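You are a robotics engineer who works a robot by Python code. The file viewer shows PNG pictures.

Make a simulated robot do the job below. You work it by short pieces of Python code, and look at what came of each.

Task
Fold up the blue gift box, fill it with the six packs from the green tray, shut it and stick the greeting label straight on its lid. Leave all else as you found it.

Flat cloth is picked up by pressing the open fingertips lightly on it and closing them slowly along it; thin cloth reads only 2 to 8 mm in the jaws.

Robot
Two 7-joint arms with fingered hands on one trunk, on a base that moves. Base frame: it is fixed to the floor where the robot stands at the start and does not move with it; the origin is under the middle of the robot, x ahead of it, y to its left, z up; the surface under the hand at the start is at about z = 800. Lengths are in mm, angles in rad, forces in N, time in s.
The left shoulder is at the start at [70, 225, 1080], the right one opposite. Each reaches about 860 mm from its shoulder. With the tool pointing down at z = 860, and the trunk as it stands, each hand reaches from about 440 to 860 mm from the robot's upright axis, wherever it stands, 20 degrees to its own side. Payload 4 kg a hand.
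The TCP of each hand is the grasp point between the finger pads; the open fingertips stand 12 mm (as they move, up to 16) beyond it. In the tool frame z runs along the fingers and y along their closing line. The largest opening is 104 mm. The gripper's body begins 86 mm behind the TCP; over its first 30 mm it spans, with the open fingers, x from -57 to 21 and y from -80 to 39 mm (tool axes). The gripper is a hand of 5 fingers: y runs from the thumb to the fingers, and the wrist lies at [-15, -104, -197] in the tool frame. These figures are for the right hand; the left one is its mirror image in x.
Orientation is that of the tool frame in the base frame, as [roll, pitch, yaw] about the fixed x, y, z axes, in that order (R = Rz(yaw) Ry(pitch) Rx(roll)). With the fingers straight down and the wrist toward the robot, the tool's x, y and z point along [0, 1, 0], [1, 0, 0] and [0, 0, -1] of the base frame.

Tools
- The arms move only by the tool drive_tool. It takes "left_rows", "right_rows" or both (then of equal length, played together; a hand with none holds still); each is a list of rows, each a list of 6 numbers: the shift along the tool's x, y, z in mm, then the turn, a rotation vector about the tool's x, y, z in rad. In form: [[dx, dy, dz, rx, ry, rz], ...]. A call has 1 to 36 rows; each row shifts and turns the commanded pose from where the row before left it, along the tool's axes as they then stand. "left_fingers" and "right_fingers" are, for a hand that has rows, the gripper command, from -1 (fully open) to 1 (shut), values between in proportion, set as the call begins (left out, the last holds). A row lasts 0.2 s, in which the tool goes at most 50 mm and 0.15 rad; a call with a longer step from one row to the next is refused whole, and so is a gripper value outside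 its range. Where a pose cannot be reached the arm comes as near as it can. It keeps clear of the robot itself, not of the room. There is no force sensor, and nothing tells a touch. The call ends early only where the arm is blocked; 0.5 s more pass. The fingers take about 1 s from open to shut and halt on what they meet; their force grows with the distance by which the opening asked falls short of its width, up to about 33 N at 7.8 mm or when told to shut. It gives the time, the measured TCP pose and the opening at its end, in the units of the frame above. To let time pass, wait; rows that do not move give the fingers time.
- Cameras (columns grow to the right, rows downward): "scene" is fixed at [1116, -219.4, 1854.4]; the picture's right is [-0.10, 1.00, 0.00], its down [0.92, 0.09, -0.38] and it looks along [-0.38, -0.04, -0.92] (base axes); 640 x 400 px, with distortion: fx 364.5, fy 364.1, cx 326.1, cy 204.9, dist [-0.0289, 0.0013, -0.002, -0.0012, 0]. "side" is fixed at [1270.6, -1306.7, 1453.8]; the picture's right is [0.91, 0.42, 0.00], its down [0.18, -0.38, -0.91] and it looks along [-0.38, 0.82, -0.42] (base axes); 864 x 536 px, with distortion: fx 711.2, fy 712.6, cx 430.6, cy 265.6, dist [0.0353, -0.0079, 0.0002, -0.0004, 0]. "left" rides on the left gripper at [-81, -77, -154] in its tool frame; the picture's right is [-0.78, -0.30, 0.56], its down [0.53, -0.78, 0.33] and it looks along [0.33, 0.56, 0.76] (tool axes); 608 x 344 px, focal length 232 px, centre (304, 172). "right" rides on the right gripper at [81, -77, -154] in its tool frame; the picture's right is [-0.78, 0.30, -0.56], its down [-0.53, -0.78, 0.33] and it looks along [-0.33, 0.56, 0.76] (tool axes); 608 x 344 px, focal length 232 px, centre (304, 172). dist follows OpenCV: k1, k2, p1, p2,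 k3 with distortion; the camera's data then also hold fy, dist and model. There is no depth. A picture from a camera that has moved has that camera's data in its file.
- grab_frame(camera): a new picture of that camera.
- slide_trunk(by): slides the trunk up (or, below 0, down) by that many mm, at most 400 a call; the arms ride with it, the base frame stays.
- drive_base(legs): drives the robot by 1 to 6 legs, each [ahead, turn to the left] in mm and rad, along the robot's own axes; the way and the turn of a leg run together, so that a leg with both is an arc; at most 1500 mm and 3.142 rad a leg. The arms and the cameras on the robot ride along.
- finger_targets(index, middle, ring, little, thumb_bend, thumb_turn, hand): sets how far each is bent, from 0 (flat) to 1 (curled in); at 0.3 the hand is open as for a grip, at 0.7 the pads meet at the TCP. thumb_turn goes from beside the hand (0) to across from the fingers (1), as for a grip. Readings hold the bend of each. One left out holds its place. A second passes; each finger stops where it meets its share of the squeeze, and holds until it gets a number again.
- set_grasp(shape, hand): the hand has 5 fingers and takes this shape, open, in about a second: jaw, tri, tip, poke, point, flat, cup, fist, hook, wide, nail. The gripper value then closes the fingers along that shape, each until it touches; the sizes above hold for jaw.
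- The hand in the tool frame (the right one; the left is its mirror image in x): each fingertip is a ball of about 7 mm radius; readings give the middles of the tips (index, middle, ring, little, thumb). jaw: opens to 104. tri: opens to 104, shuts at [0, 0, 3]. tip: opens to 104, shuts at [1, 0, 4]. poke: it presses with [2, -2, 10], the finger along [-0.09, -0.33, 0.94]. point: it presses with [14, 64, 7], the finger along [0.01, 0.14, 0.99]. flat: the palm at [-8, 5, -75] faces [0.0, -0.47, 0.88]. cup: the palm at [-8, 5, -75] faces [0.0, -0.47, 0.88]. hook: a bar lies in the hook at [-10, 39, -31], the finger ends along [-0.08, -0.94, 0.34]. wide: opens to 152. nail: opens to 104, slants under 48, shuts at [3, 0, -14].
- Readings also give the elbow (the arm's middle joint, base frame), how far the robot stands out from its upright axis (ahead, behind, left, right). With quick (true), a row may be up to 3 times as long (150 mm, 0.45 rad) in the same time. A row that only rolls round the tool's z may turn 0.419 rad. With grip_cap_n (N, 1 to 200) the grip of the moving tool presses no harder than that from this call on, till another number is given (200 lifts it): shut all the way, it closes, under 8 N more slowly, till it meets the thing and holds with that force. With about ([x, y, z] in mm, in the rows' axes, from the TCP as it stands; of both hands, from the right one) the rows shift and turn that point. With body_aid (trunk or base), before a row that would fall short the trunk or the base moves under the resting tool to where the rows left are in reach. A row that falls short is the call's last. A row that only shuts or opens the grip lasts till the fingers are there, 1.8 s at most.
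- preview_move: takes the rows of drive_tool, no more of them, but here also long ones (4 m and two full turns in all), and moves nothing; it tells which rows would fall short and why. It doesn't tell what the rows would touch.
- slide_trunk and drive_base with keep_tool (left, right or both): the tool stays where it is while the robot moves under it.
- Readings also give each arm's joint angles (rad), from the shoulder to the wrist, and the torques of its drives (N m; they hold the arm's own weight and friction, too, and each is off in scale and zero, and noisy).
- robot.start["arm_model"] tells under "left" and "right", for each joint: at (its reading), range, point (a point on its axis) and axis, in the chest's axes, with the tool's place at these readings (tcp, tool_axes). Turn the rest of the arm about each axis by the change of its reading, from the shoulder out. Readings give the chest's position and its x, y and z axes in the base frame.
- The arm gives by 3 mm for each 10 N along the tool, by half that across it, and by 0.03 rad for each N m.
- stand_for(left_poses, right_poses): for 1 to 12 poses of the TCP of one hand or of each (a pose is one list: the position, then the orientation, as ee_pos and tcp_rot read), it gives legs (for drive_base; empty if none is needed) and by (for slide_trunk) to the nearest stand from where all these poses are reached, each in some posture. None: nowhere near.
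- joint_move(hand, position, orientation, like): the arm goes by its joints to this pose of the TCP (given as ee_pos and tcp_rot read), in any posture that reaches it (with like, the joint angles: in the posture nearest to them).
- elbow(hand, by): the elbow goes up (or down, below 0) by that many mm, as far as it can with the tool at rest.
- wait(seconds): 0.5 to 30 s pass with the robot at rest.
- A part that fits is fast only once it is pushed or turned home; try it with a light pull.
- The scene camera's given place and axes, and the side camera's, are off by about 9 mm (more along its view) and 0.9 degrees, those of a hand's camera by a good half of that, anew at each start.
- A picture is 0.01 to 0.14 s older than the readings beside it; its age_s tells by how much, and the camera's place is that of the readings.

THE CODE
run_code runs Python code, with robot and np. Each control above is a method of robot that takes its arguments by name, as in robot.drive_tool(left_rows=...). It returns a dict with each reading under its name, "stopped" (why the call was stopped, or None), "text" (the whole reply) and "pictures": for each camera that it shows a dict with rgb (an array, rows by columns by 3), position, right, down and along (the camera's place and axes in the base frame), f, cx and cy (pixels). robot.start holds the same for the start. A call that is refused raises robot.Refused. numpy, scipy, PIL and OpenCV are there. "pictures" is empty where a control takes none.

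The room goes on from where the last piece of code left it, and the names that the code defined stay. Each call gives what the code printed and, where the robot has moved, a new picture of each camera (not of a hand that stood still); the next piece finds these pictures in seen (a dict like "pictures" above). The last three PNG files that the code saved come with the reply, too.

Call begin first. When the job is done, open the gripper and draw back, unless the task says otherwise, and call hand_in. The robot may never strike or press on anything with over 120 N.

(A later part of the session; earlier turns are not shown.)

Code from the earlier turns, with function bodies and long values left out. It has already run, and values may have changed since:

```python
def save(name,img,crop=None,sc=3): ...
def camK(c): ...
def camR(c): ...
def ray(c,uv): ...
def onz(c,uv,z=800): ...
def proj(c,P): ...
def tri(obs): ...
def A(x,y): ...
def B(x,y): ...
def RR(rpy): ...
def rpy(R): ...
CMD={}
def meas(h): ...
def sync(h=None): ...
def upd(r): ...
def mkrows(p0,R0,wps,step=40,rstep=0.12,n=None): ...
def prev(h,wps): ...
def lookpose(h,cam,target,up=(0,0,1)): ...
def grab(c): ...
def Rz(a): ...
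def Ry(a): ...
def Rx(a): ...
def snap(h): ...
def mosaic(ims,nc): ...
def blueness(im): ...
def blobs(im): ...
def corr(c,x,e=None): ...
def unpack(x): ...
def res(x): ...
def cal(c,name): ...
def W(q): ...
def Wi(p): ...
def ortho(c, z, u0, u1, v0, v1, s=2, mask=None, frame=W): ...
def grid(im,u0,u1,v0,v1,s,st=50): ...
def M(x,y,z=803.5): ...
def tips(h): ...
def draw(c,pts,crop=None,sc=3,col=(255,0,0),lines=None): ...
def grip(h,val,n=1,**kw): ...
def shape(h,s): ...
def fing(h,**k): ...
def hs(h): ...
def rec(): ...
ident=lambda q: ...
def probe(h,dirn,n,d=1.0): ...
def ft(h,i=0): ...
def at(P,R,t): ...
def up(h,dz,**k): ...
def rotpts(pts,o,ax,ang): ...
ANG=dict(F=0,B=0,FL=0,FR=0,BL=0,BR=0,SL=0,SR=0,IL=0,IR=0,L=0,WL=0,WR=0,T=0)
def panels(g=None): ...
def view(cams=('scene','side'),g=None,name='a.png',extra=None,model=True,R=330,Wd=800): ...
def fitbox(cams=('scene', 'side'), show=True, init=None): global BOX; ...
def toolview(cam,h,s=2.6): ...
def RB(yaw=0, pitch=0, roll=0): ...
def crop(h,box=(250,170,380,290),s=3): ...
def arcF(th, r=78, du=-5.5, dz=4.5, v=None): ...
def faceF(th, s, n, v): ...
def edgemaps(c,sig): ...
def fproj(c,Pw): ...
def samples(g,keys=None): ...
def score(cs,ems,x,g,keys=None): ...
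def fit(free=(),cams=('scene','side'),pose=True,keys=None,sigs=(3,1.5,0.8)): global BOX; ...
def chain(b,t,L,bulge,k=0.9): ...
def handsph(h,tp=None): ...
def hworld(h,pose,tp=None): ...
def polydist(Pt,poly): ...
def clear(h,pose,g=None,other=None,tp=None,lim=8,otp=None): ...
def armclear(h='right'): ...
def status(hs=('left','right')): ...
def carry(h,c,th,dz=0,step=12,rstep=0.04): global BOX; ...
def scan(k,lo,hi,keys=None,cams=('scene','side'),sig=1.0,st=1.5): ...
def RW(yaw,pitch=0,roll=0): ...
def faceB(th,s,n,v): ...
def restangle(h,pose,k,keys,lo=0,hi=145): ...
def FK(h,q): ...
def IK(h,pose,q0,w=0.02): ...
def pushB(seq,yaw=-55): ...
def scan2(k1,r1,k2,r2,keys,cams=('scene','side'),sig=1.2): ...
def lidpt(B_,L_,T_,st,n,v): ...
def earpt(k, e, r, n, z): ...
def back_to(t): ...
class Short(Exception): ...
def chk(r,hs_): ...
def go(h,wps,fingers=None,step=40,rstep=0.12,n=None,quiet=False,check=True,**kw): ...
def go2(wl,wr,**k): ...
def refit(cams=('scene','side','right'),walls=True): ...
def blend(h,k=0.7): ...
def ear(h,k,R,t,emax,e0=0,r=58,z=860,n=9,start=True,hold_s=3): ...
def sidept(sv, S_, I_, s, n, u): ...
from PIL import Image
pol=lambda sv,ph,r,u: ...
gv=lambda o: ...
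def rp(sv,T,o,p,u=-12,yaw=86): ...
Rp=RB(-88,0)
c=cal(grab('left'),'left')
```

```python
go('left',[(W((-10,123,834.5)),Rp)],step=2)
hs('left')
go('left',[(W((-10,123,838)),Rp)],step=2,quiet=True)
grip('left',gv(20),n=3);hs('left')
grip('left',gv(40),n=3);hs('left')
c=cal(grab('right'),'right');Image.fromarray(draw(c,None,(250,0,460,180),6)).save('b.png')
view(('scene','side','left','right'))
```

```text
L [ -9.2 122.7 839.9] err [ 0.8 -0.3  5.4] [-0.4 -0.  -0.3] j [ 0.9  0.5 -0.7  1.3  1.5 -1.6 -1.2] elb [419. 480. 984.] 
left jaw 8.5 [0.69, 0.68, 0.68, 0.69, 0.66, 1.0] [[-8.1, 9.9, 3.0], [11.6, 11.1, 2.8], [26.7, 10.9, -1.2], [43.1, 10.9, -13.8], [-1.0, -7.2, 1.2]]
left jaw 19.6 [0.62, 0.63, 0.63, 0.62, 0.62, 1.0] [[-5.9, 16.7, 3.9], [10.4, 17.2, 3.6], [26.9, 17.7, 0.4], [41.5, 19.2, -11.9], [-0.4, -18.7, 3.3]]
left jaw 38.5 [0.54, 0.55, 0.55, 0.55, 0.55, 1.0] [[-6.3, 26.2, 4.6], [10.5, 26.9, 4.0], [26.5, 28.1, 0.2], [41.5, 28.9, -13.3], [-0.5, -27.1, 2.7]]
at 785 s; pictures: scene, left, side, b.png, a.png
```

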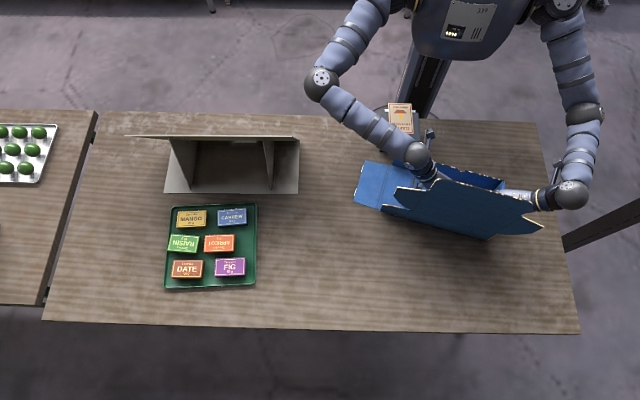

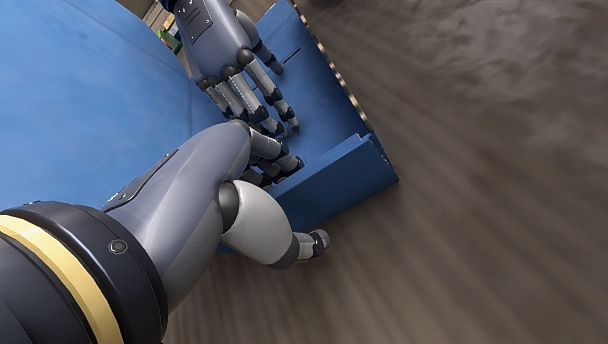

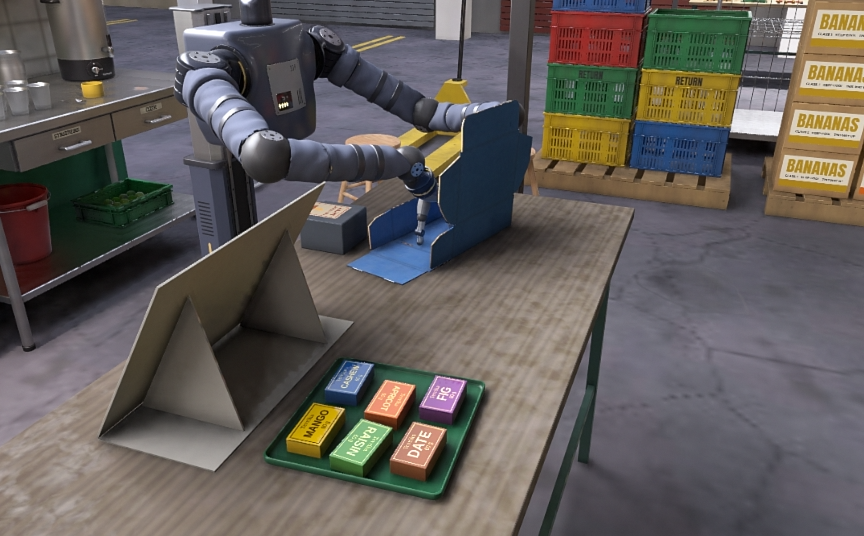

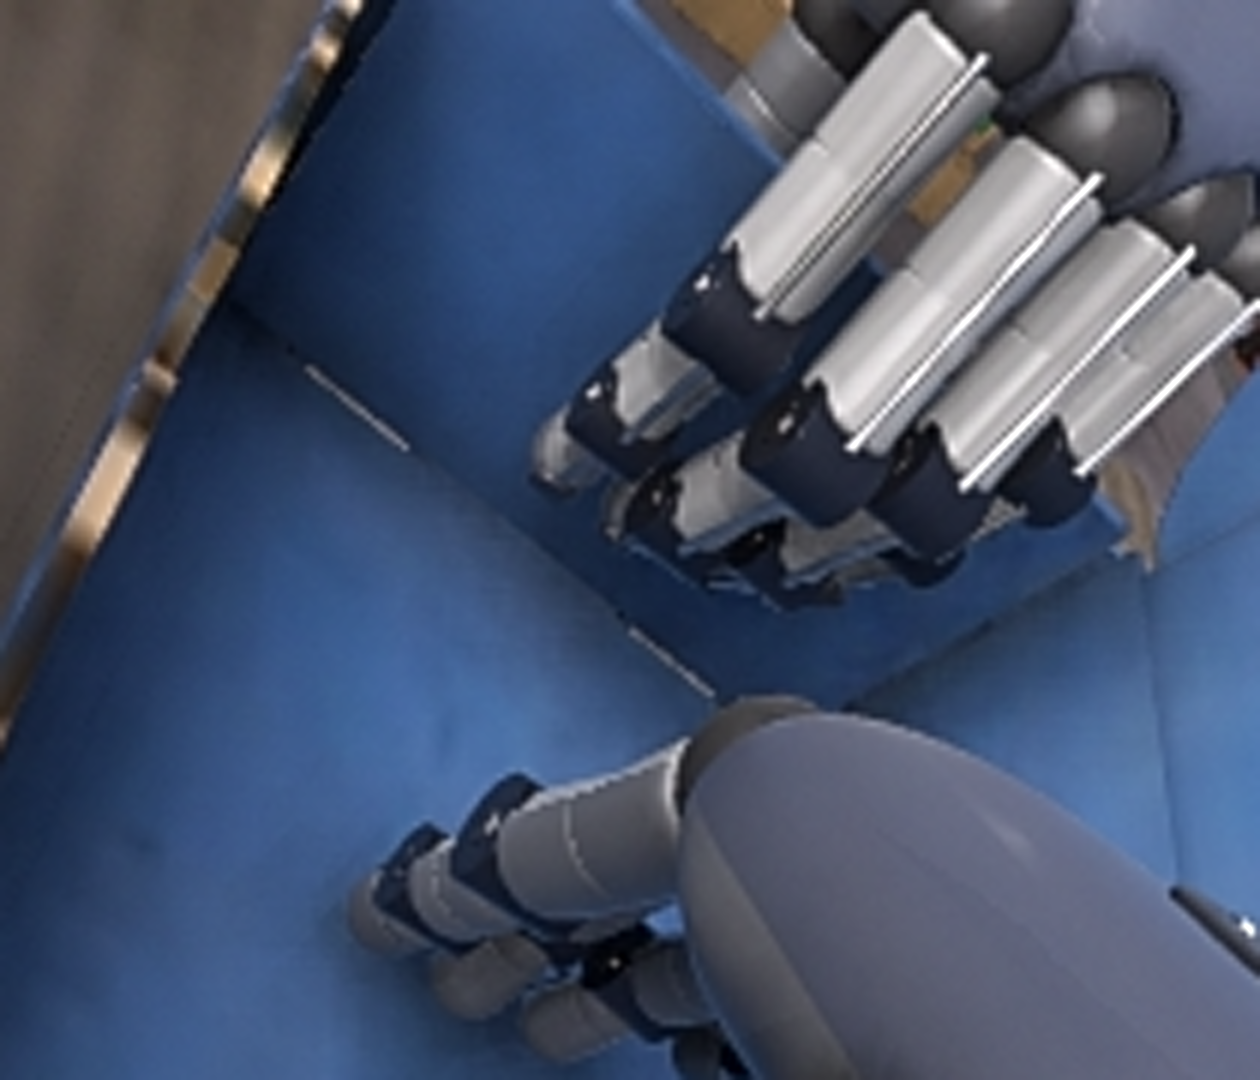

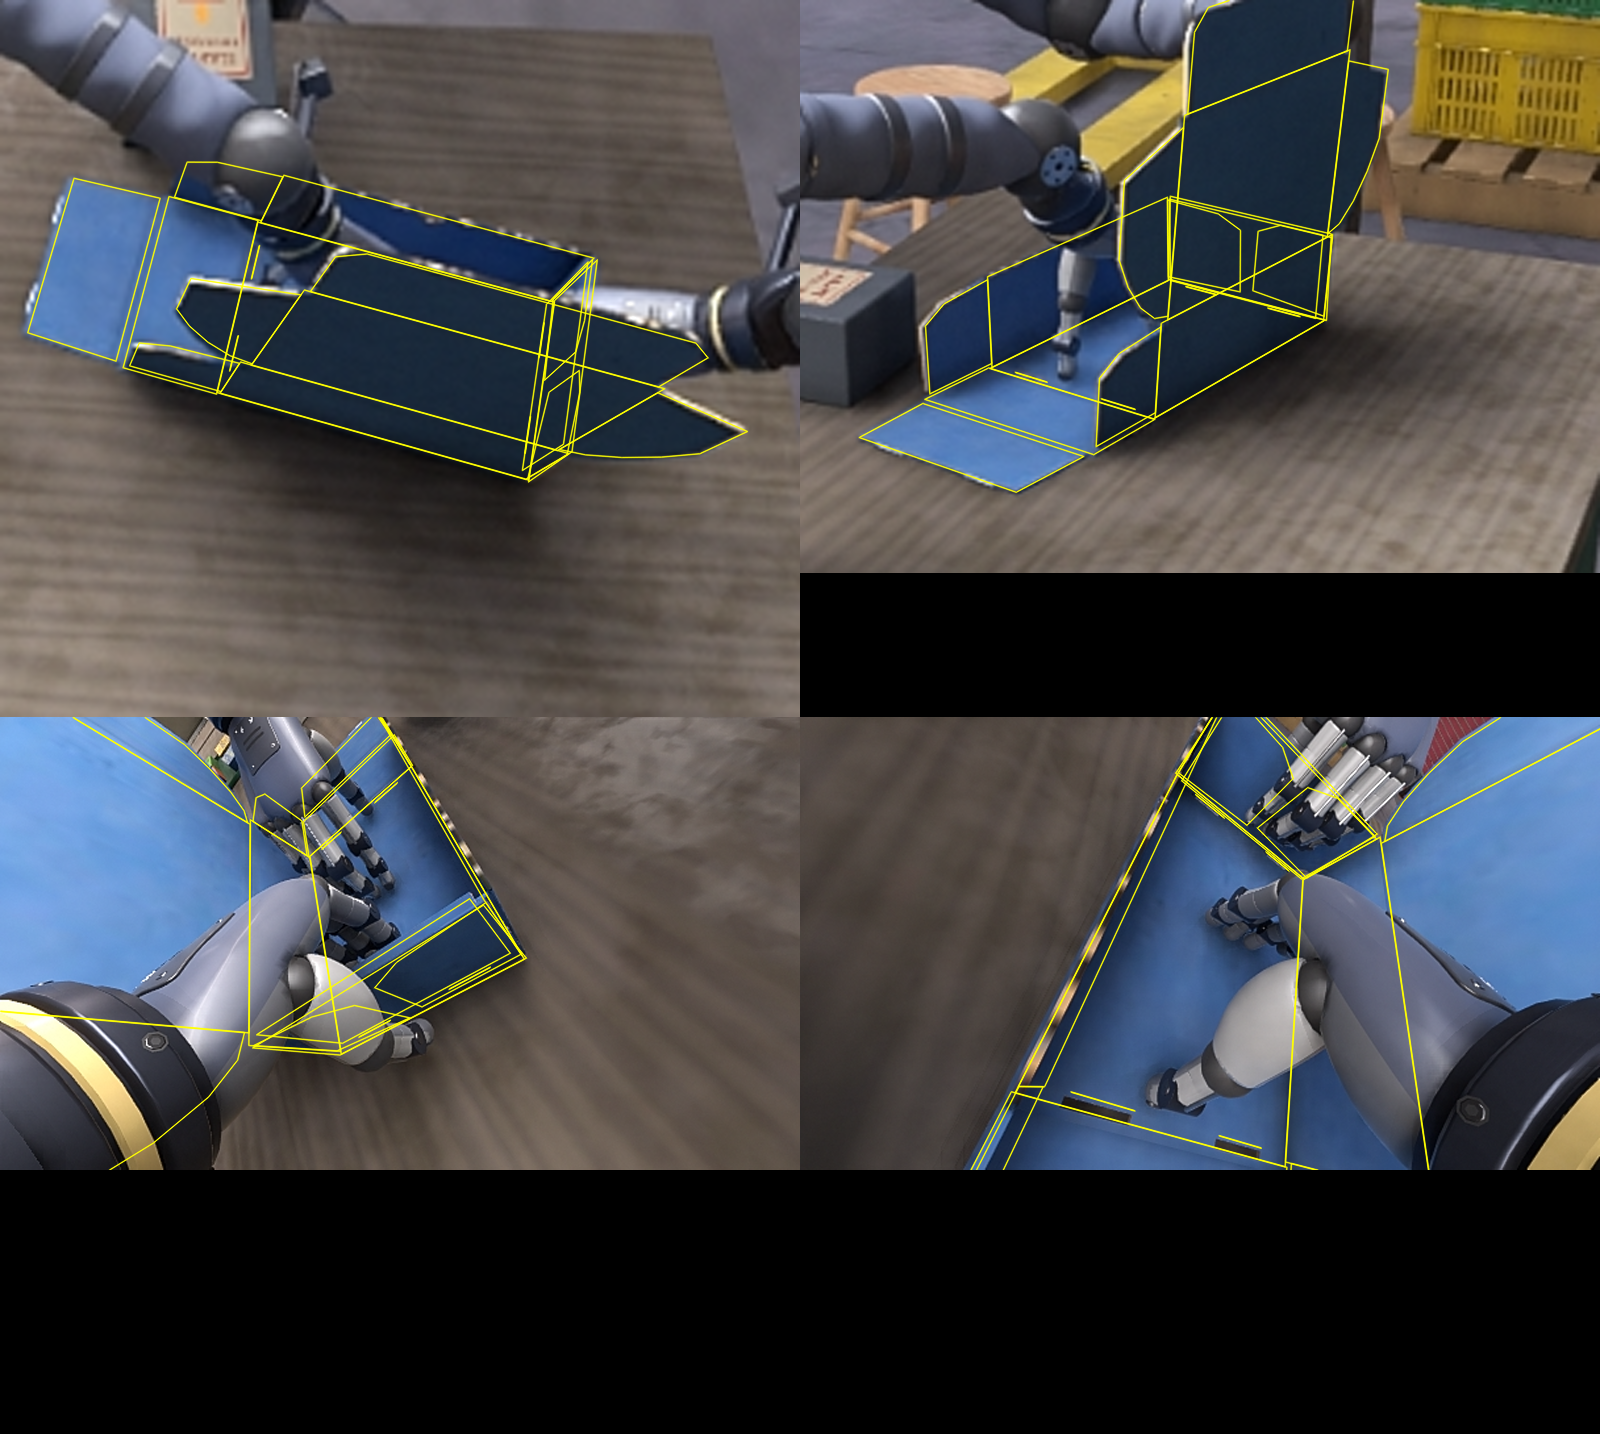

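```python
up('left',90,quiet=True)
go('left',[(W((-60,200,990)),RB(-50,0))])
c=cal(grab('right'),'right');Image.fromarray(draw(c,None,(250,0,460,180),6)).save('b.png')
ANG.update(SL=90,IL=180,FL=90,BL=90,F=86)
up('right',10,quiet=True)
fit(('F','B','L'),cams=('scene','side','left','right'))
view(('scene','side','left','right'))
```

```text
L [-61.3 199.7 992.1] err [-1.3 -0.3  2.1] [0.  0.2 0.2] j [ 0.9  0.9 -0.5  1.8  1.5 -1.5 -0.4] elb [ 361.  576. 1032.] 
BOX [654.1 135.8] -11.55 {'F': 85.0, 'B': 88.2, 'L': 0.1} 836
at 791 s; pictures: scene, right, left, side, b.png, a.png
```

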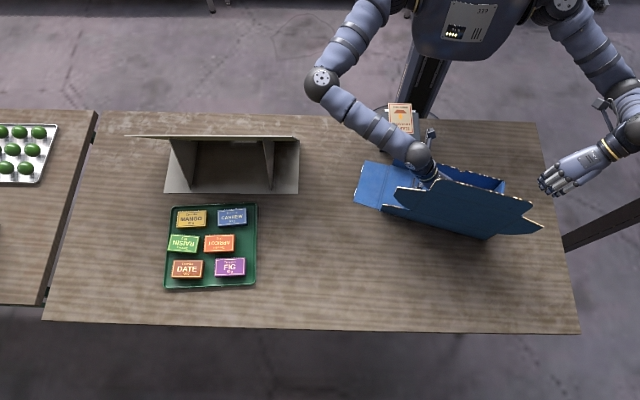

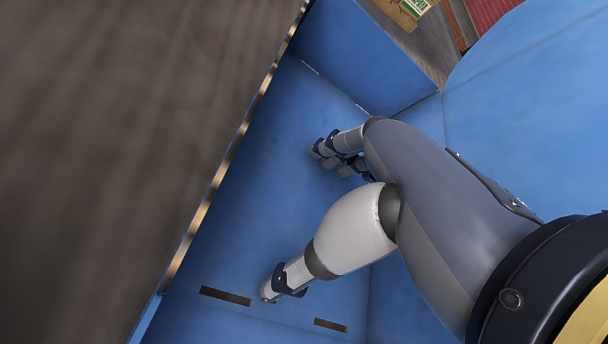

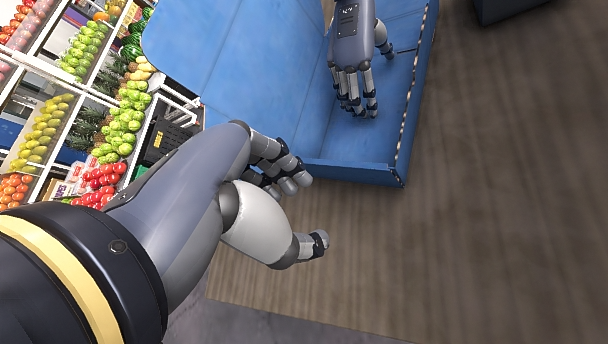

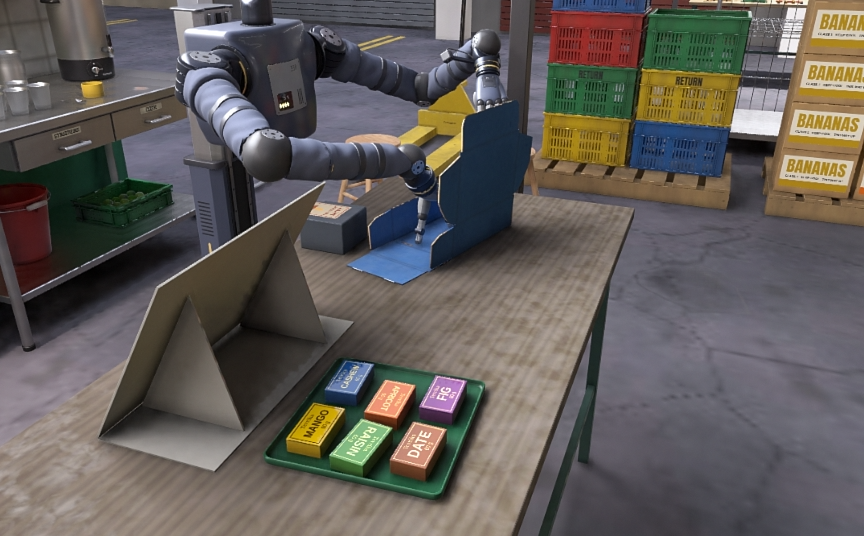

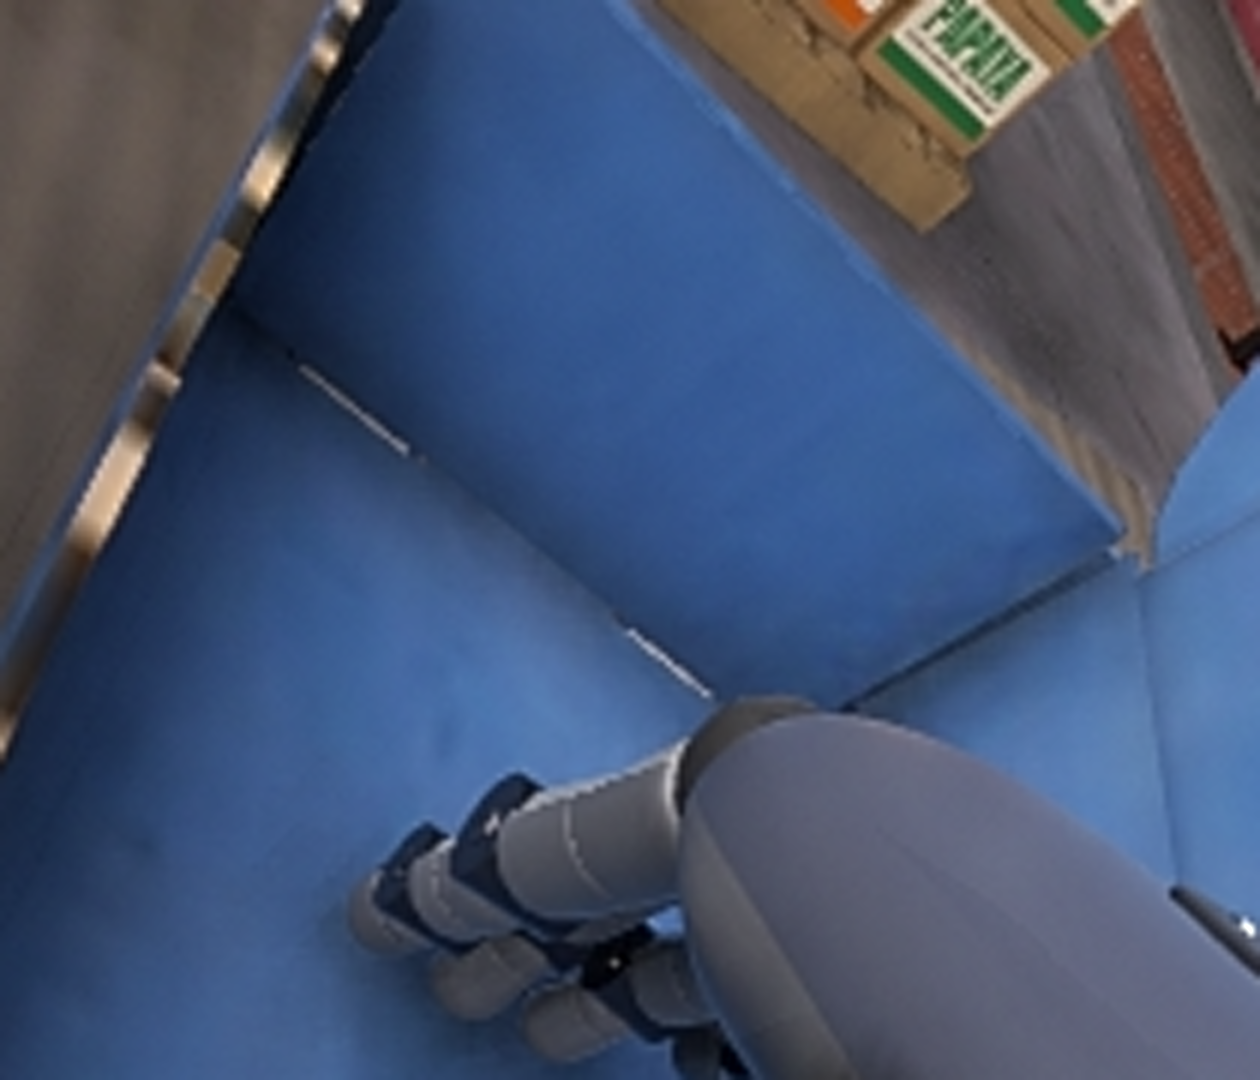

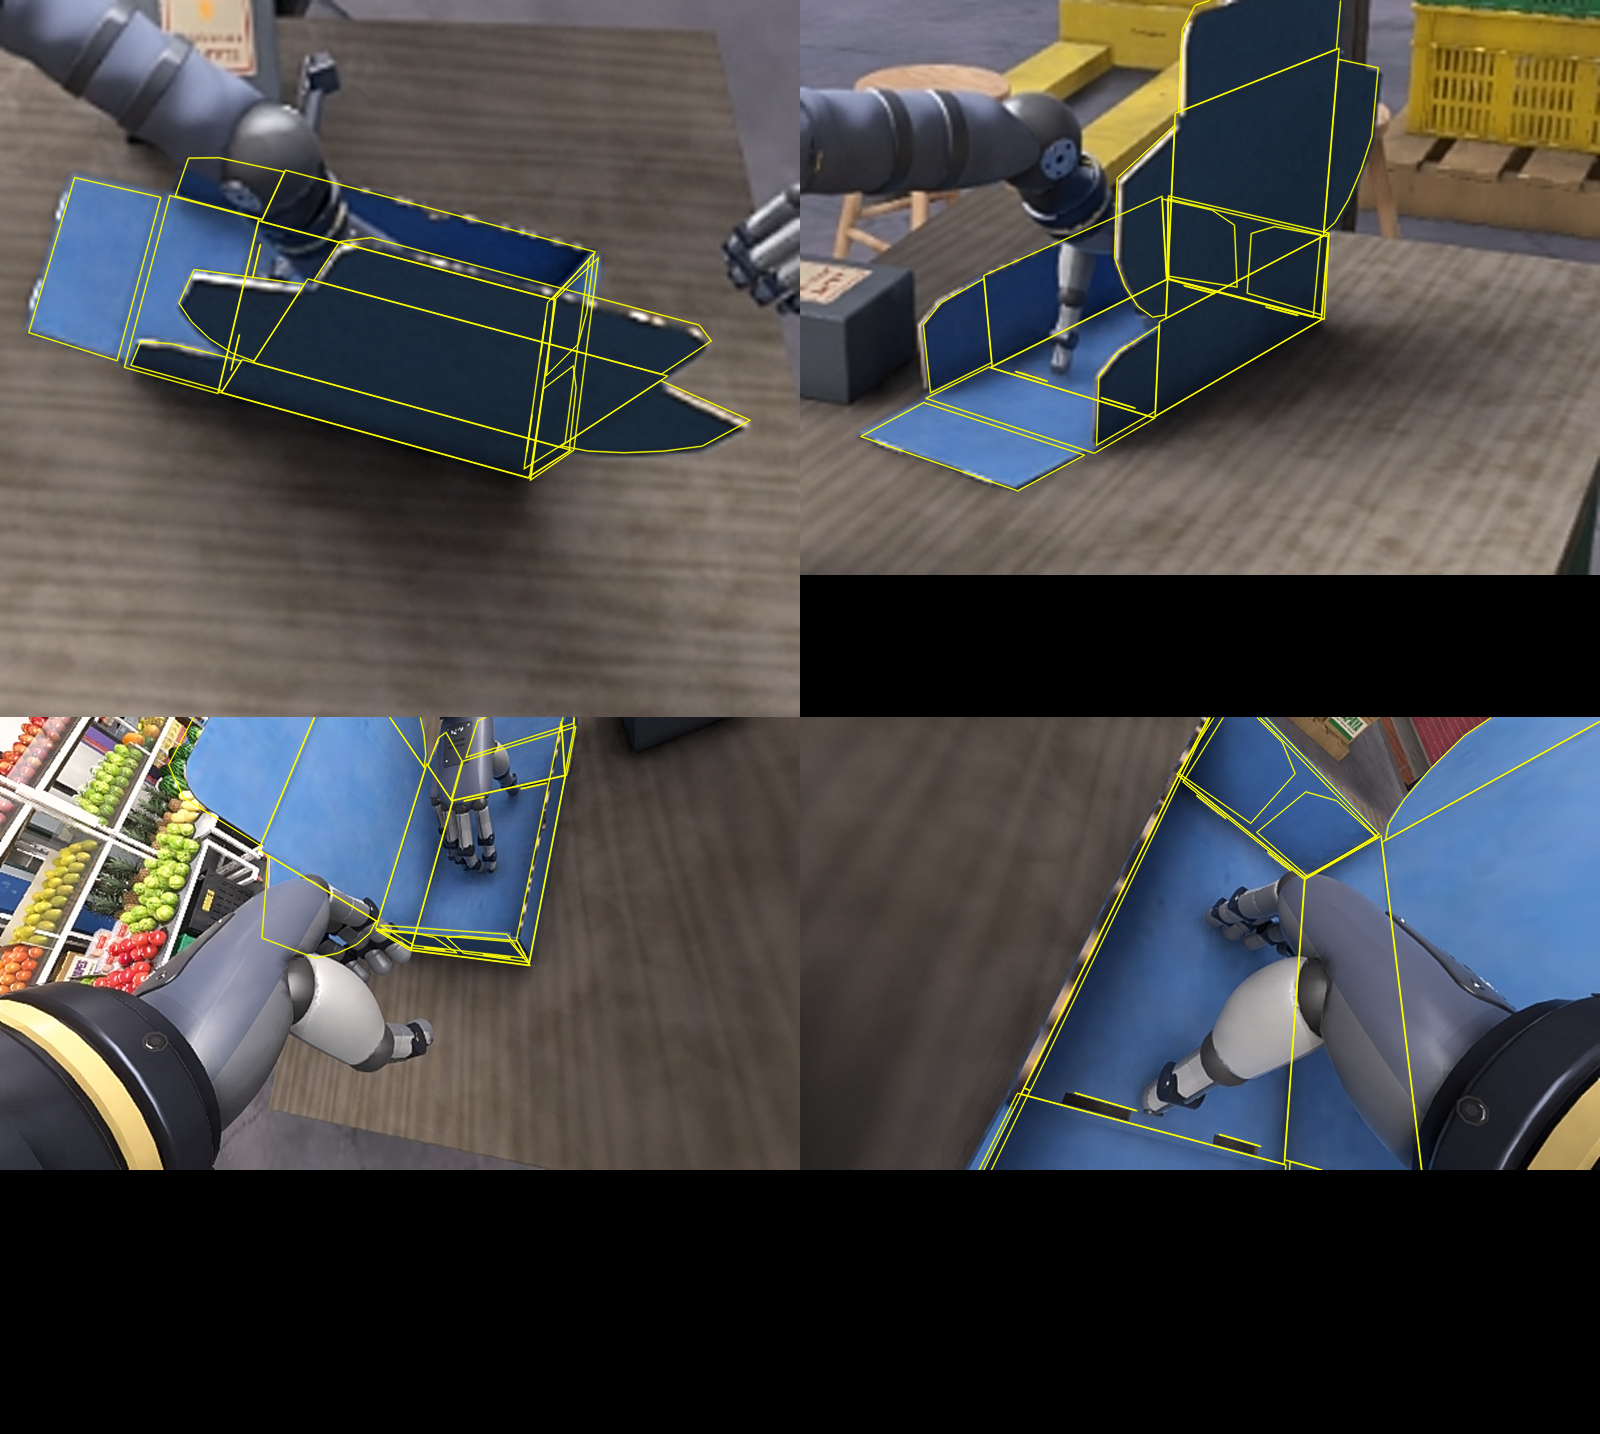

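```python
grip('right',gv(40),n=2)
p,R=CMD['right']
go('right',[(p+(0,0,25),R),(W((-25,25,850)),RB(75,12))])
c=cal(grab('right'),'right');u=proj(c,W((0,122,803)))[0];print(u)
Image.fromarray(draw(c,None,(int(u[0]-100),max(0,int(u[1]-80)),int(u[0]+100),int(u[1]+70)),7)).save('b.png')
```

```text
R [-23.6  24.4 850.3] err [ 1.4 -0.6  0.3] [-0.2  0.   0.3] j [ 1.2  0.5 -1.6  1.7  1.1 -0.6  0.2] elb [ 470. -255. 1057.] board 102
[294.  157.1]
at 794 s; pictures: scene, right, side, b.png
```

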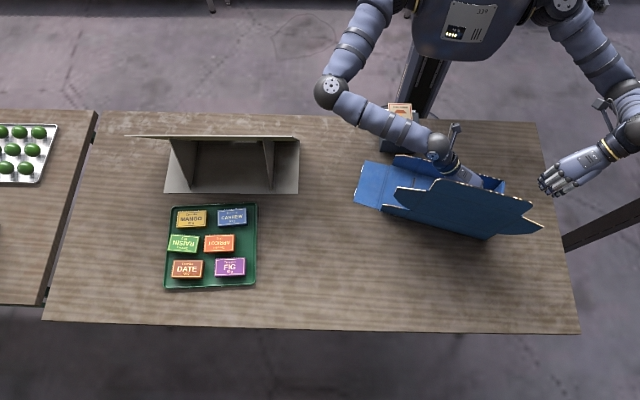

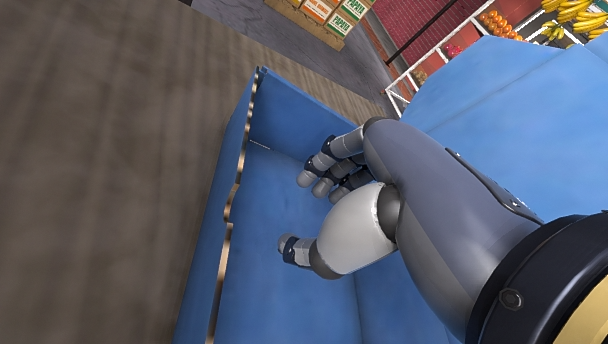

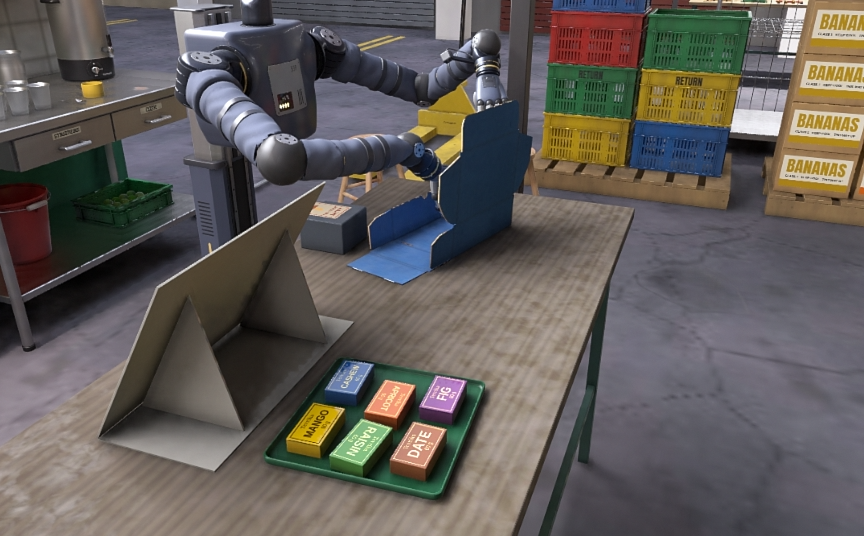

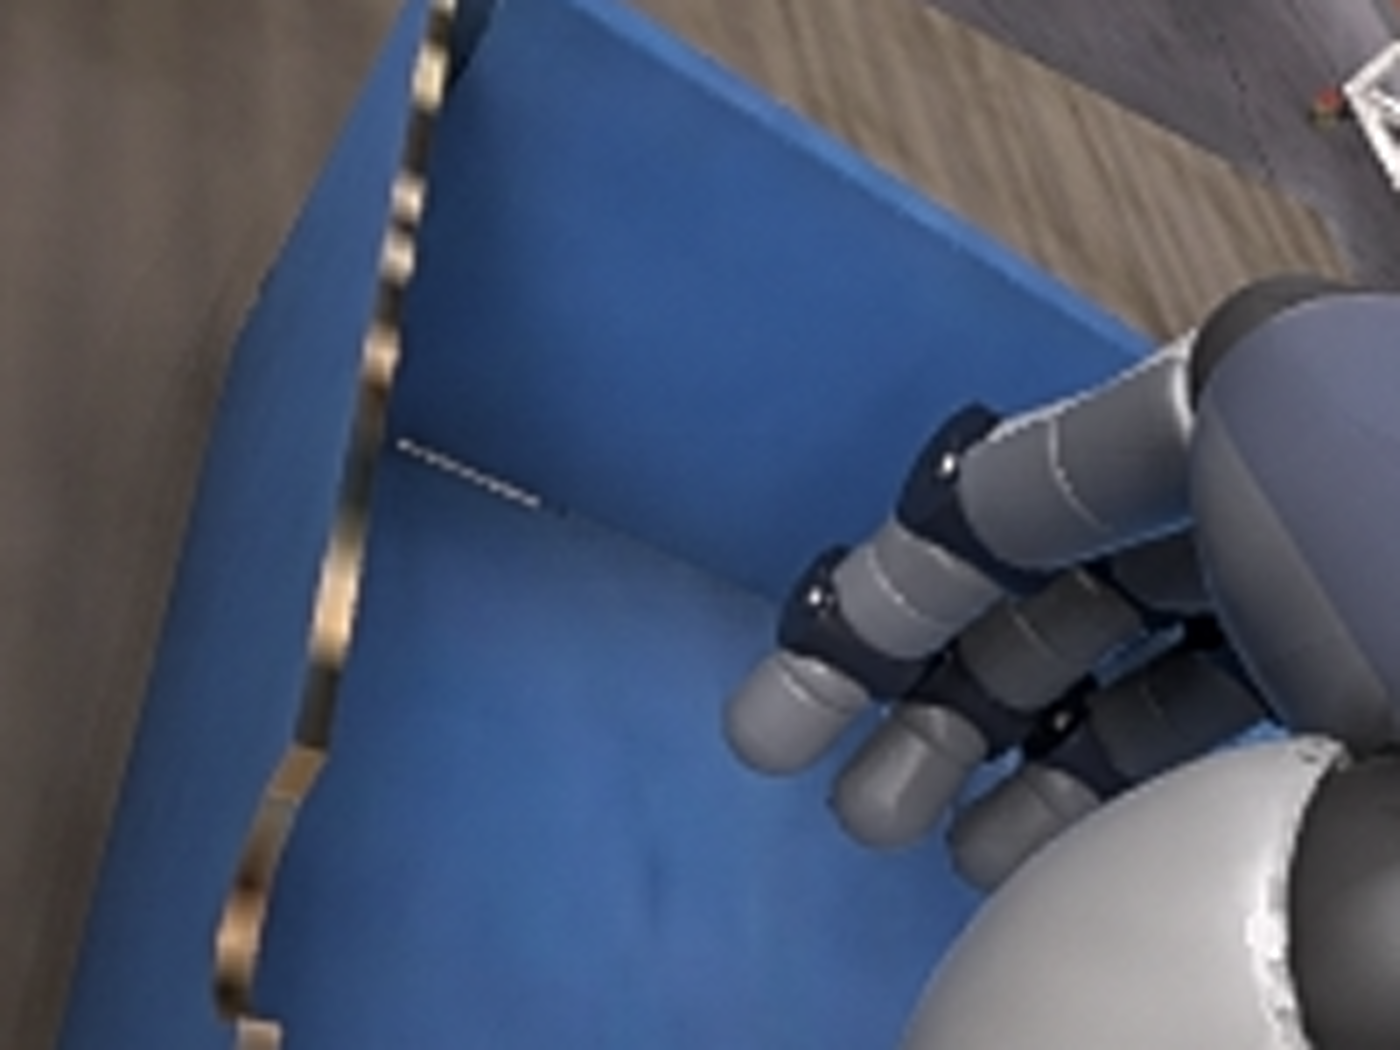

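```python
go('right',[(W((-25,15,940)),RB(75,5)),(W((-60,-150,960)),RB(60,0))])
grip('left',0.1,n=1)
go('left',[(W((-86,45,950)),RB(0))],quiet=True);blend('left')
go('left',[(W((-86,45,862)),RB(0))],step=20)
grip('left',1,n=4,grip_cap_n=22);hs('left')
carry('left',(668,255),-3)
view(('scene','side','left','right'))
```

```text
R [ -60.7 -148.7  960.2] err [-0.7  1.3  0.2] [ 0.1 -0.3  0.2] j [ 1.5  0.9 -1.5  2.2  1.3 -1.   0.5] elb [ 392. -378. 1150.] board 162
L [-87.2  44.5 860.7] err [-1.2 -0.5 -1.3] [-0.   0.1 -0. ] j [ 0.7  0.6 -0.9  2.2  0.5 -1.6  0.9] elb [369. 502. 946.] 
left jaw 0.0 [0.7, 0.71, 0.71, 0.72, 0.69, 1.0] [[-5.9, 3.2, 4.2], [11.1, 3.6, 1.6], [27.8, 3.3, 0.9], [43.8, 0.5, -12.0], [-1.3, -8.7, 2.4]]
L [-87.1  47.3 861.5] err [-1.1  2.3 -0.5] [-0.2  0.2 -0.1] j [ 0.6  0.9 -0.8  2.2  0.6 -1.5  0.9] elb [313. 577. 982.]
at 806 s; pictures: scene, right, left, side, a.png
```

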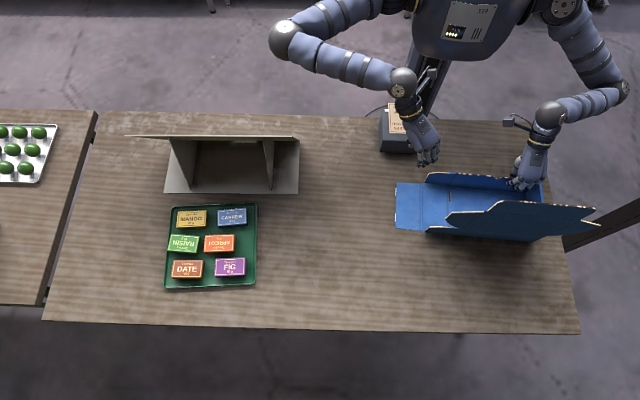

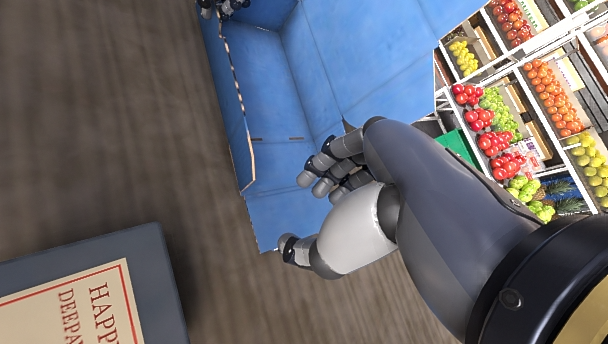

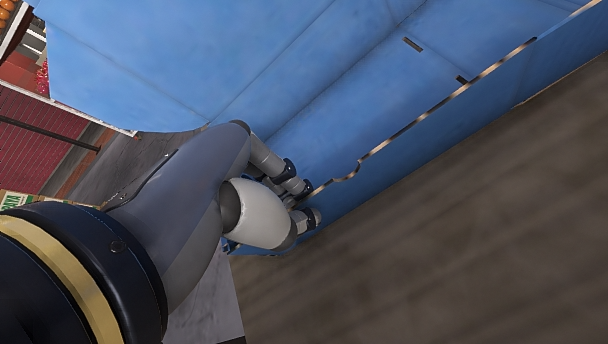

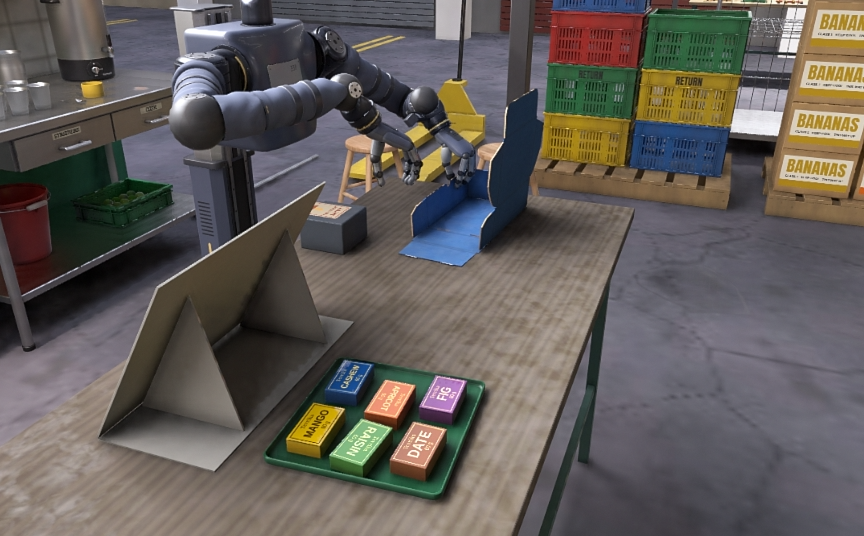

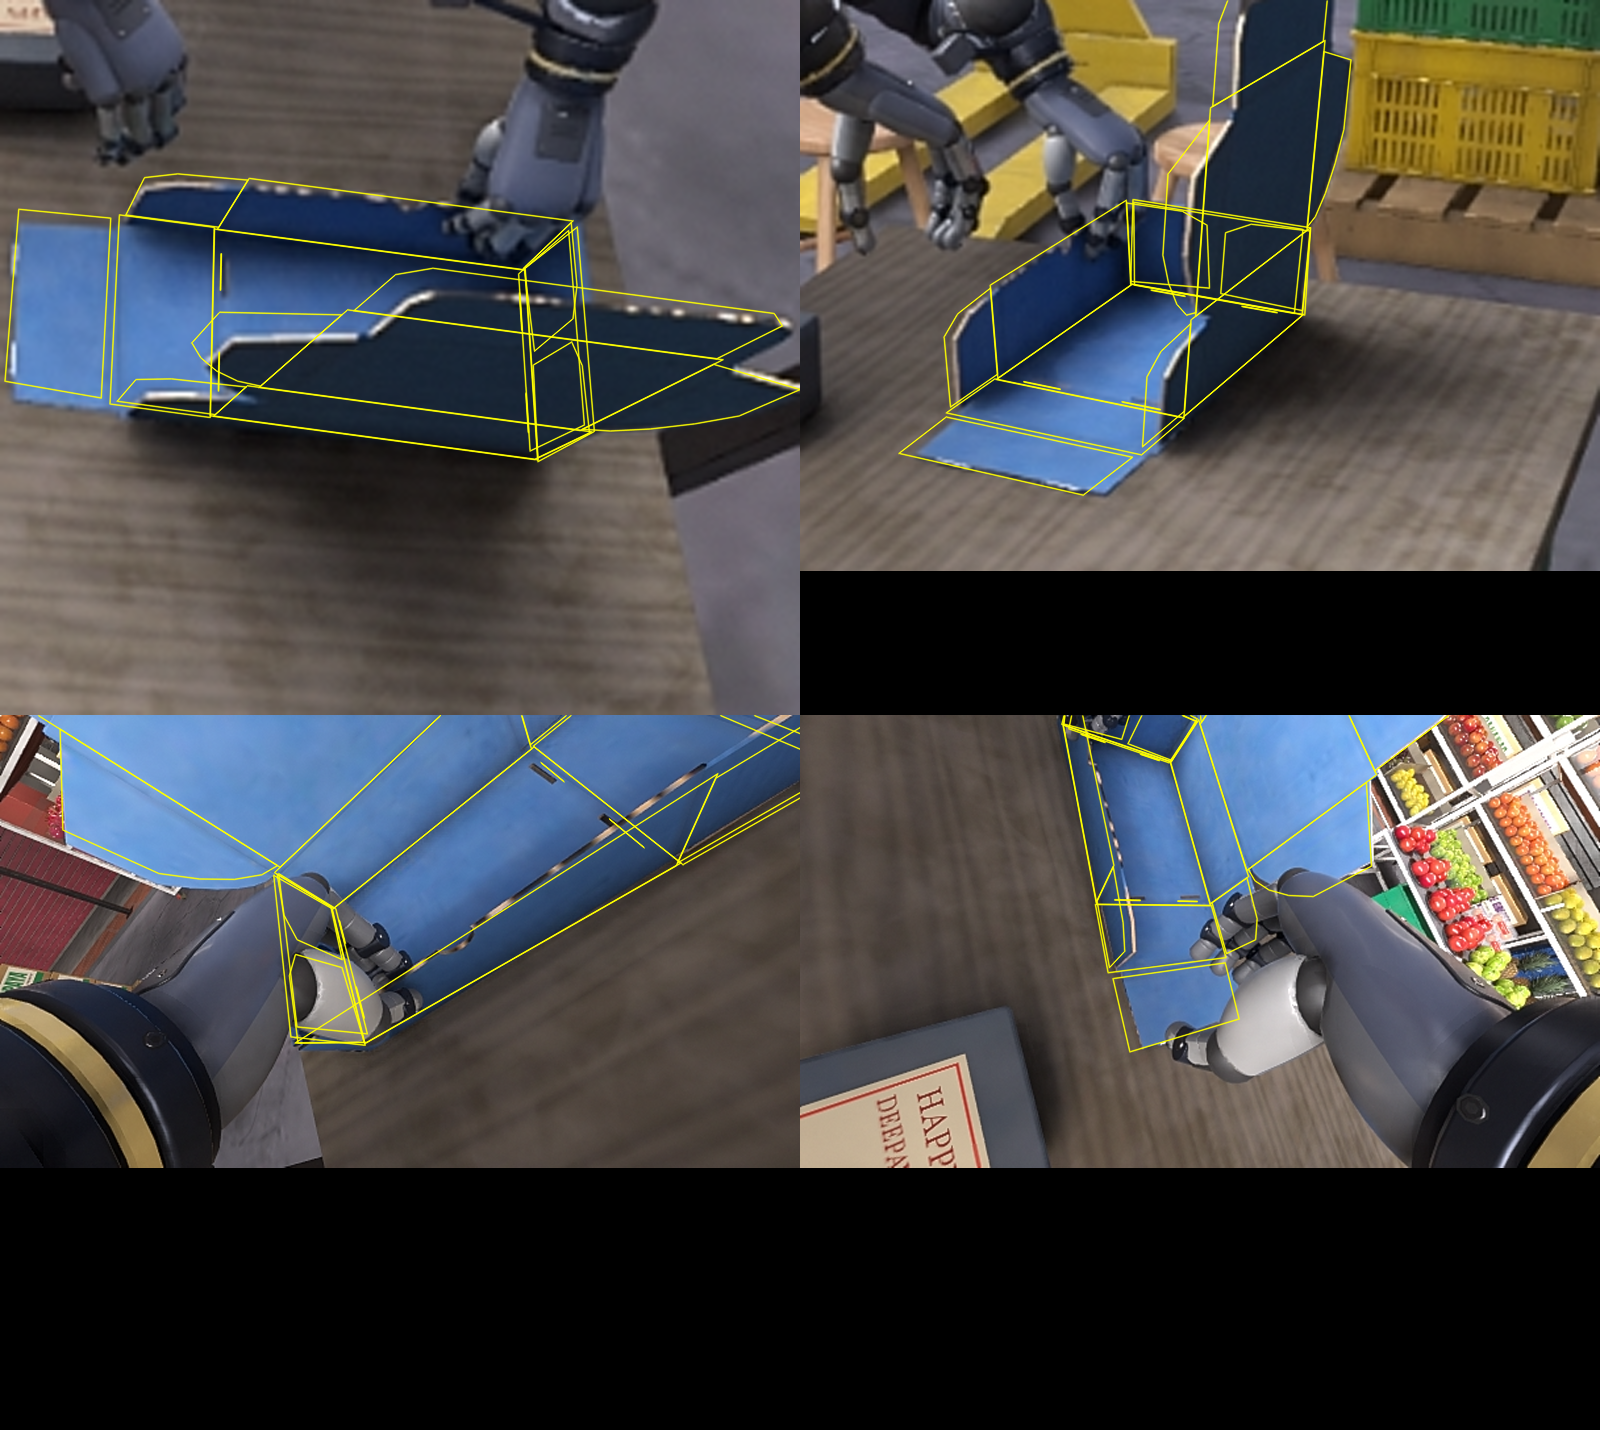

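```python
grip('left',0.3,n=2)
up('left',70,quiet=True)
BOX={'c':np.array([672,262,0.]),'th':0.0}
fit(('F','B','L'),cams=('scene','side','right','left'))
view(('scene','side','left','right'))
```

```text
BOX [666.3 261.7] 0.04 {'F': 88.0, 'B': 88.9, 'L': -3.8} 815
at 808 s; pictures: scene, left, side, a.png
```

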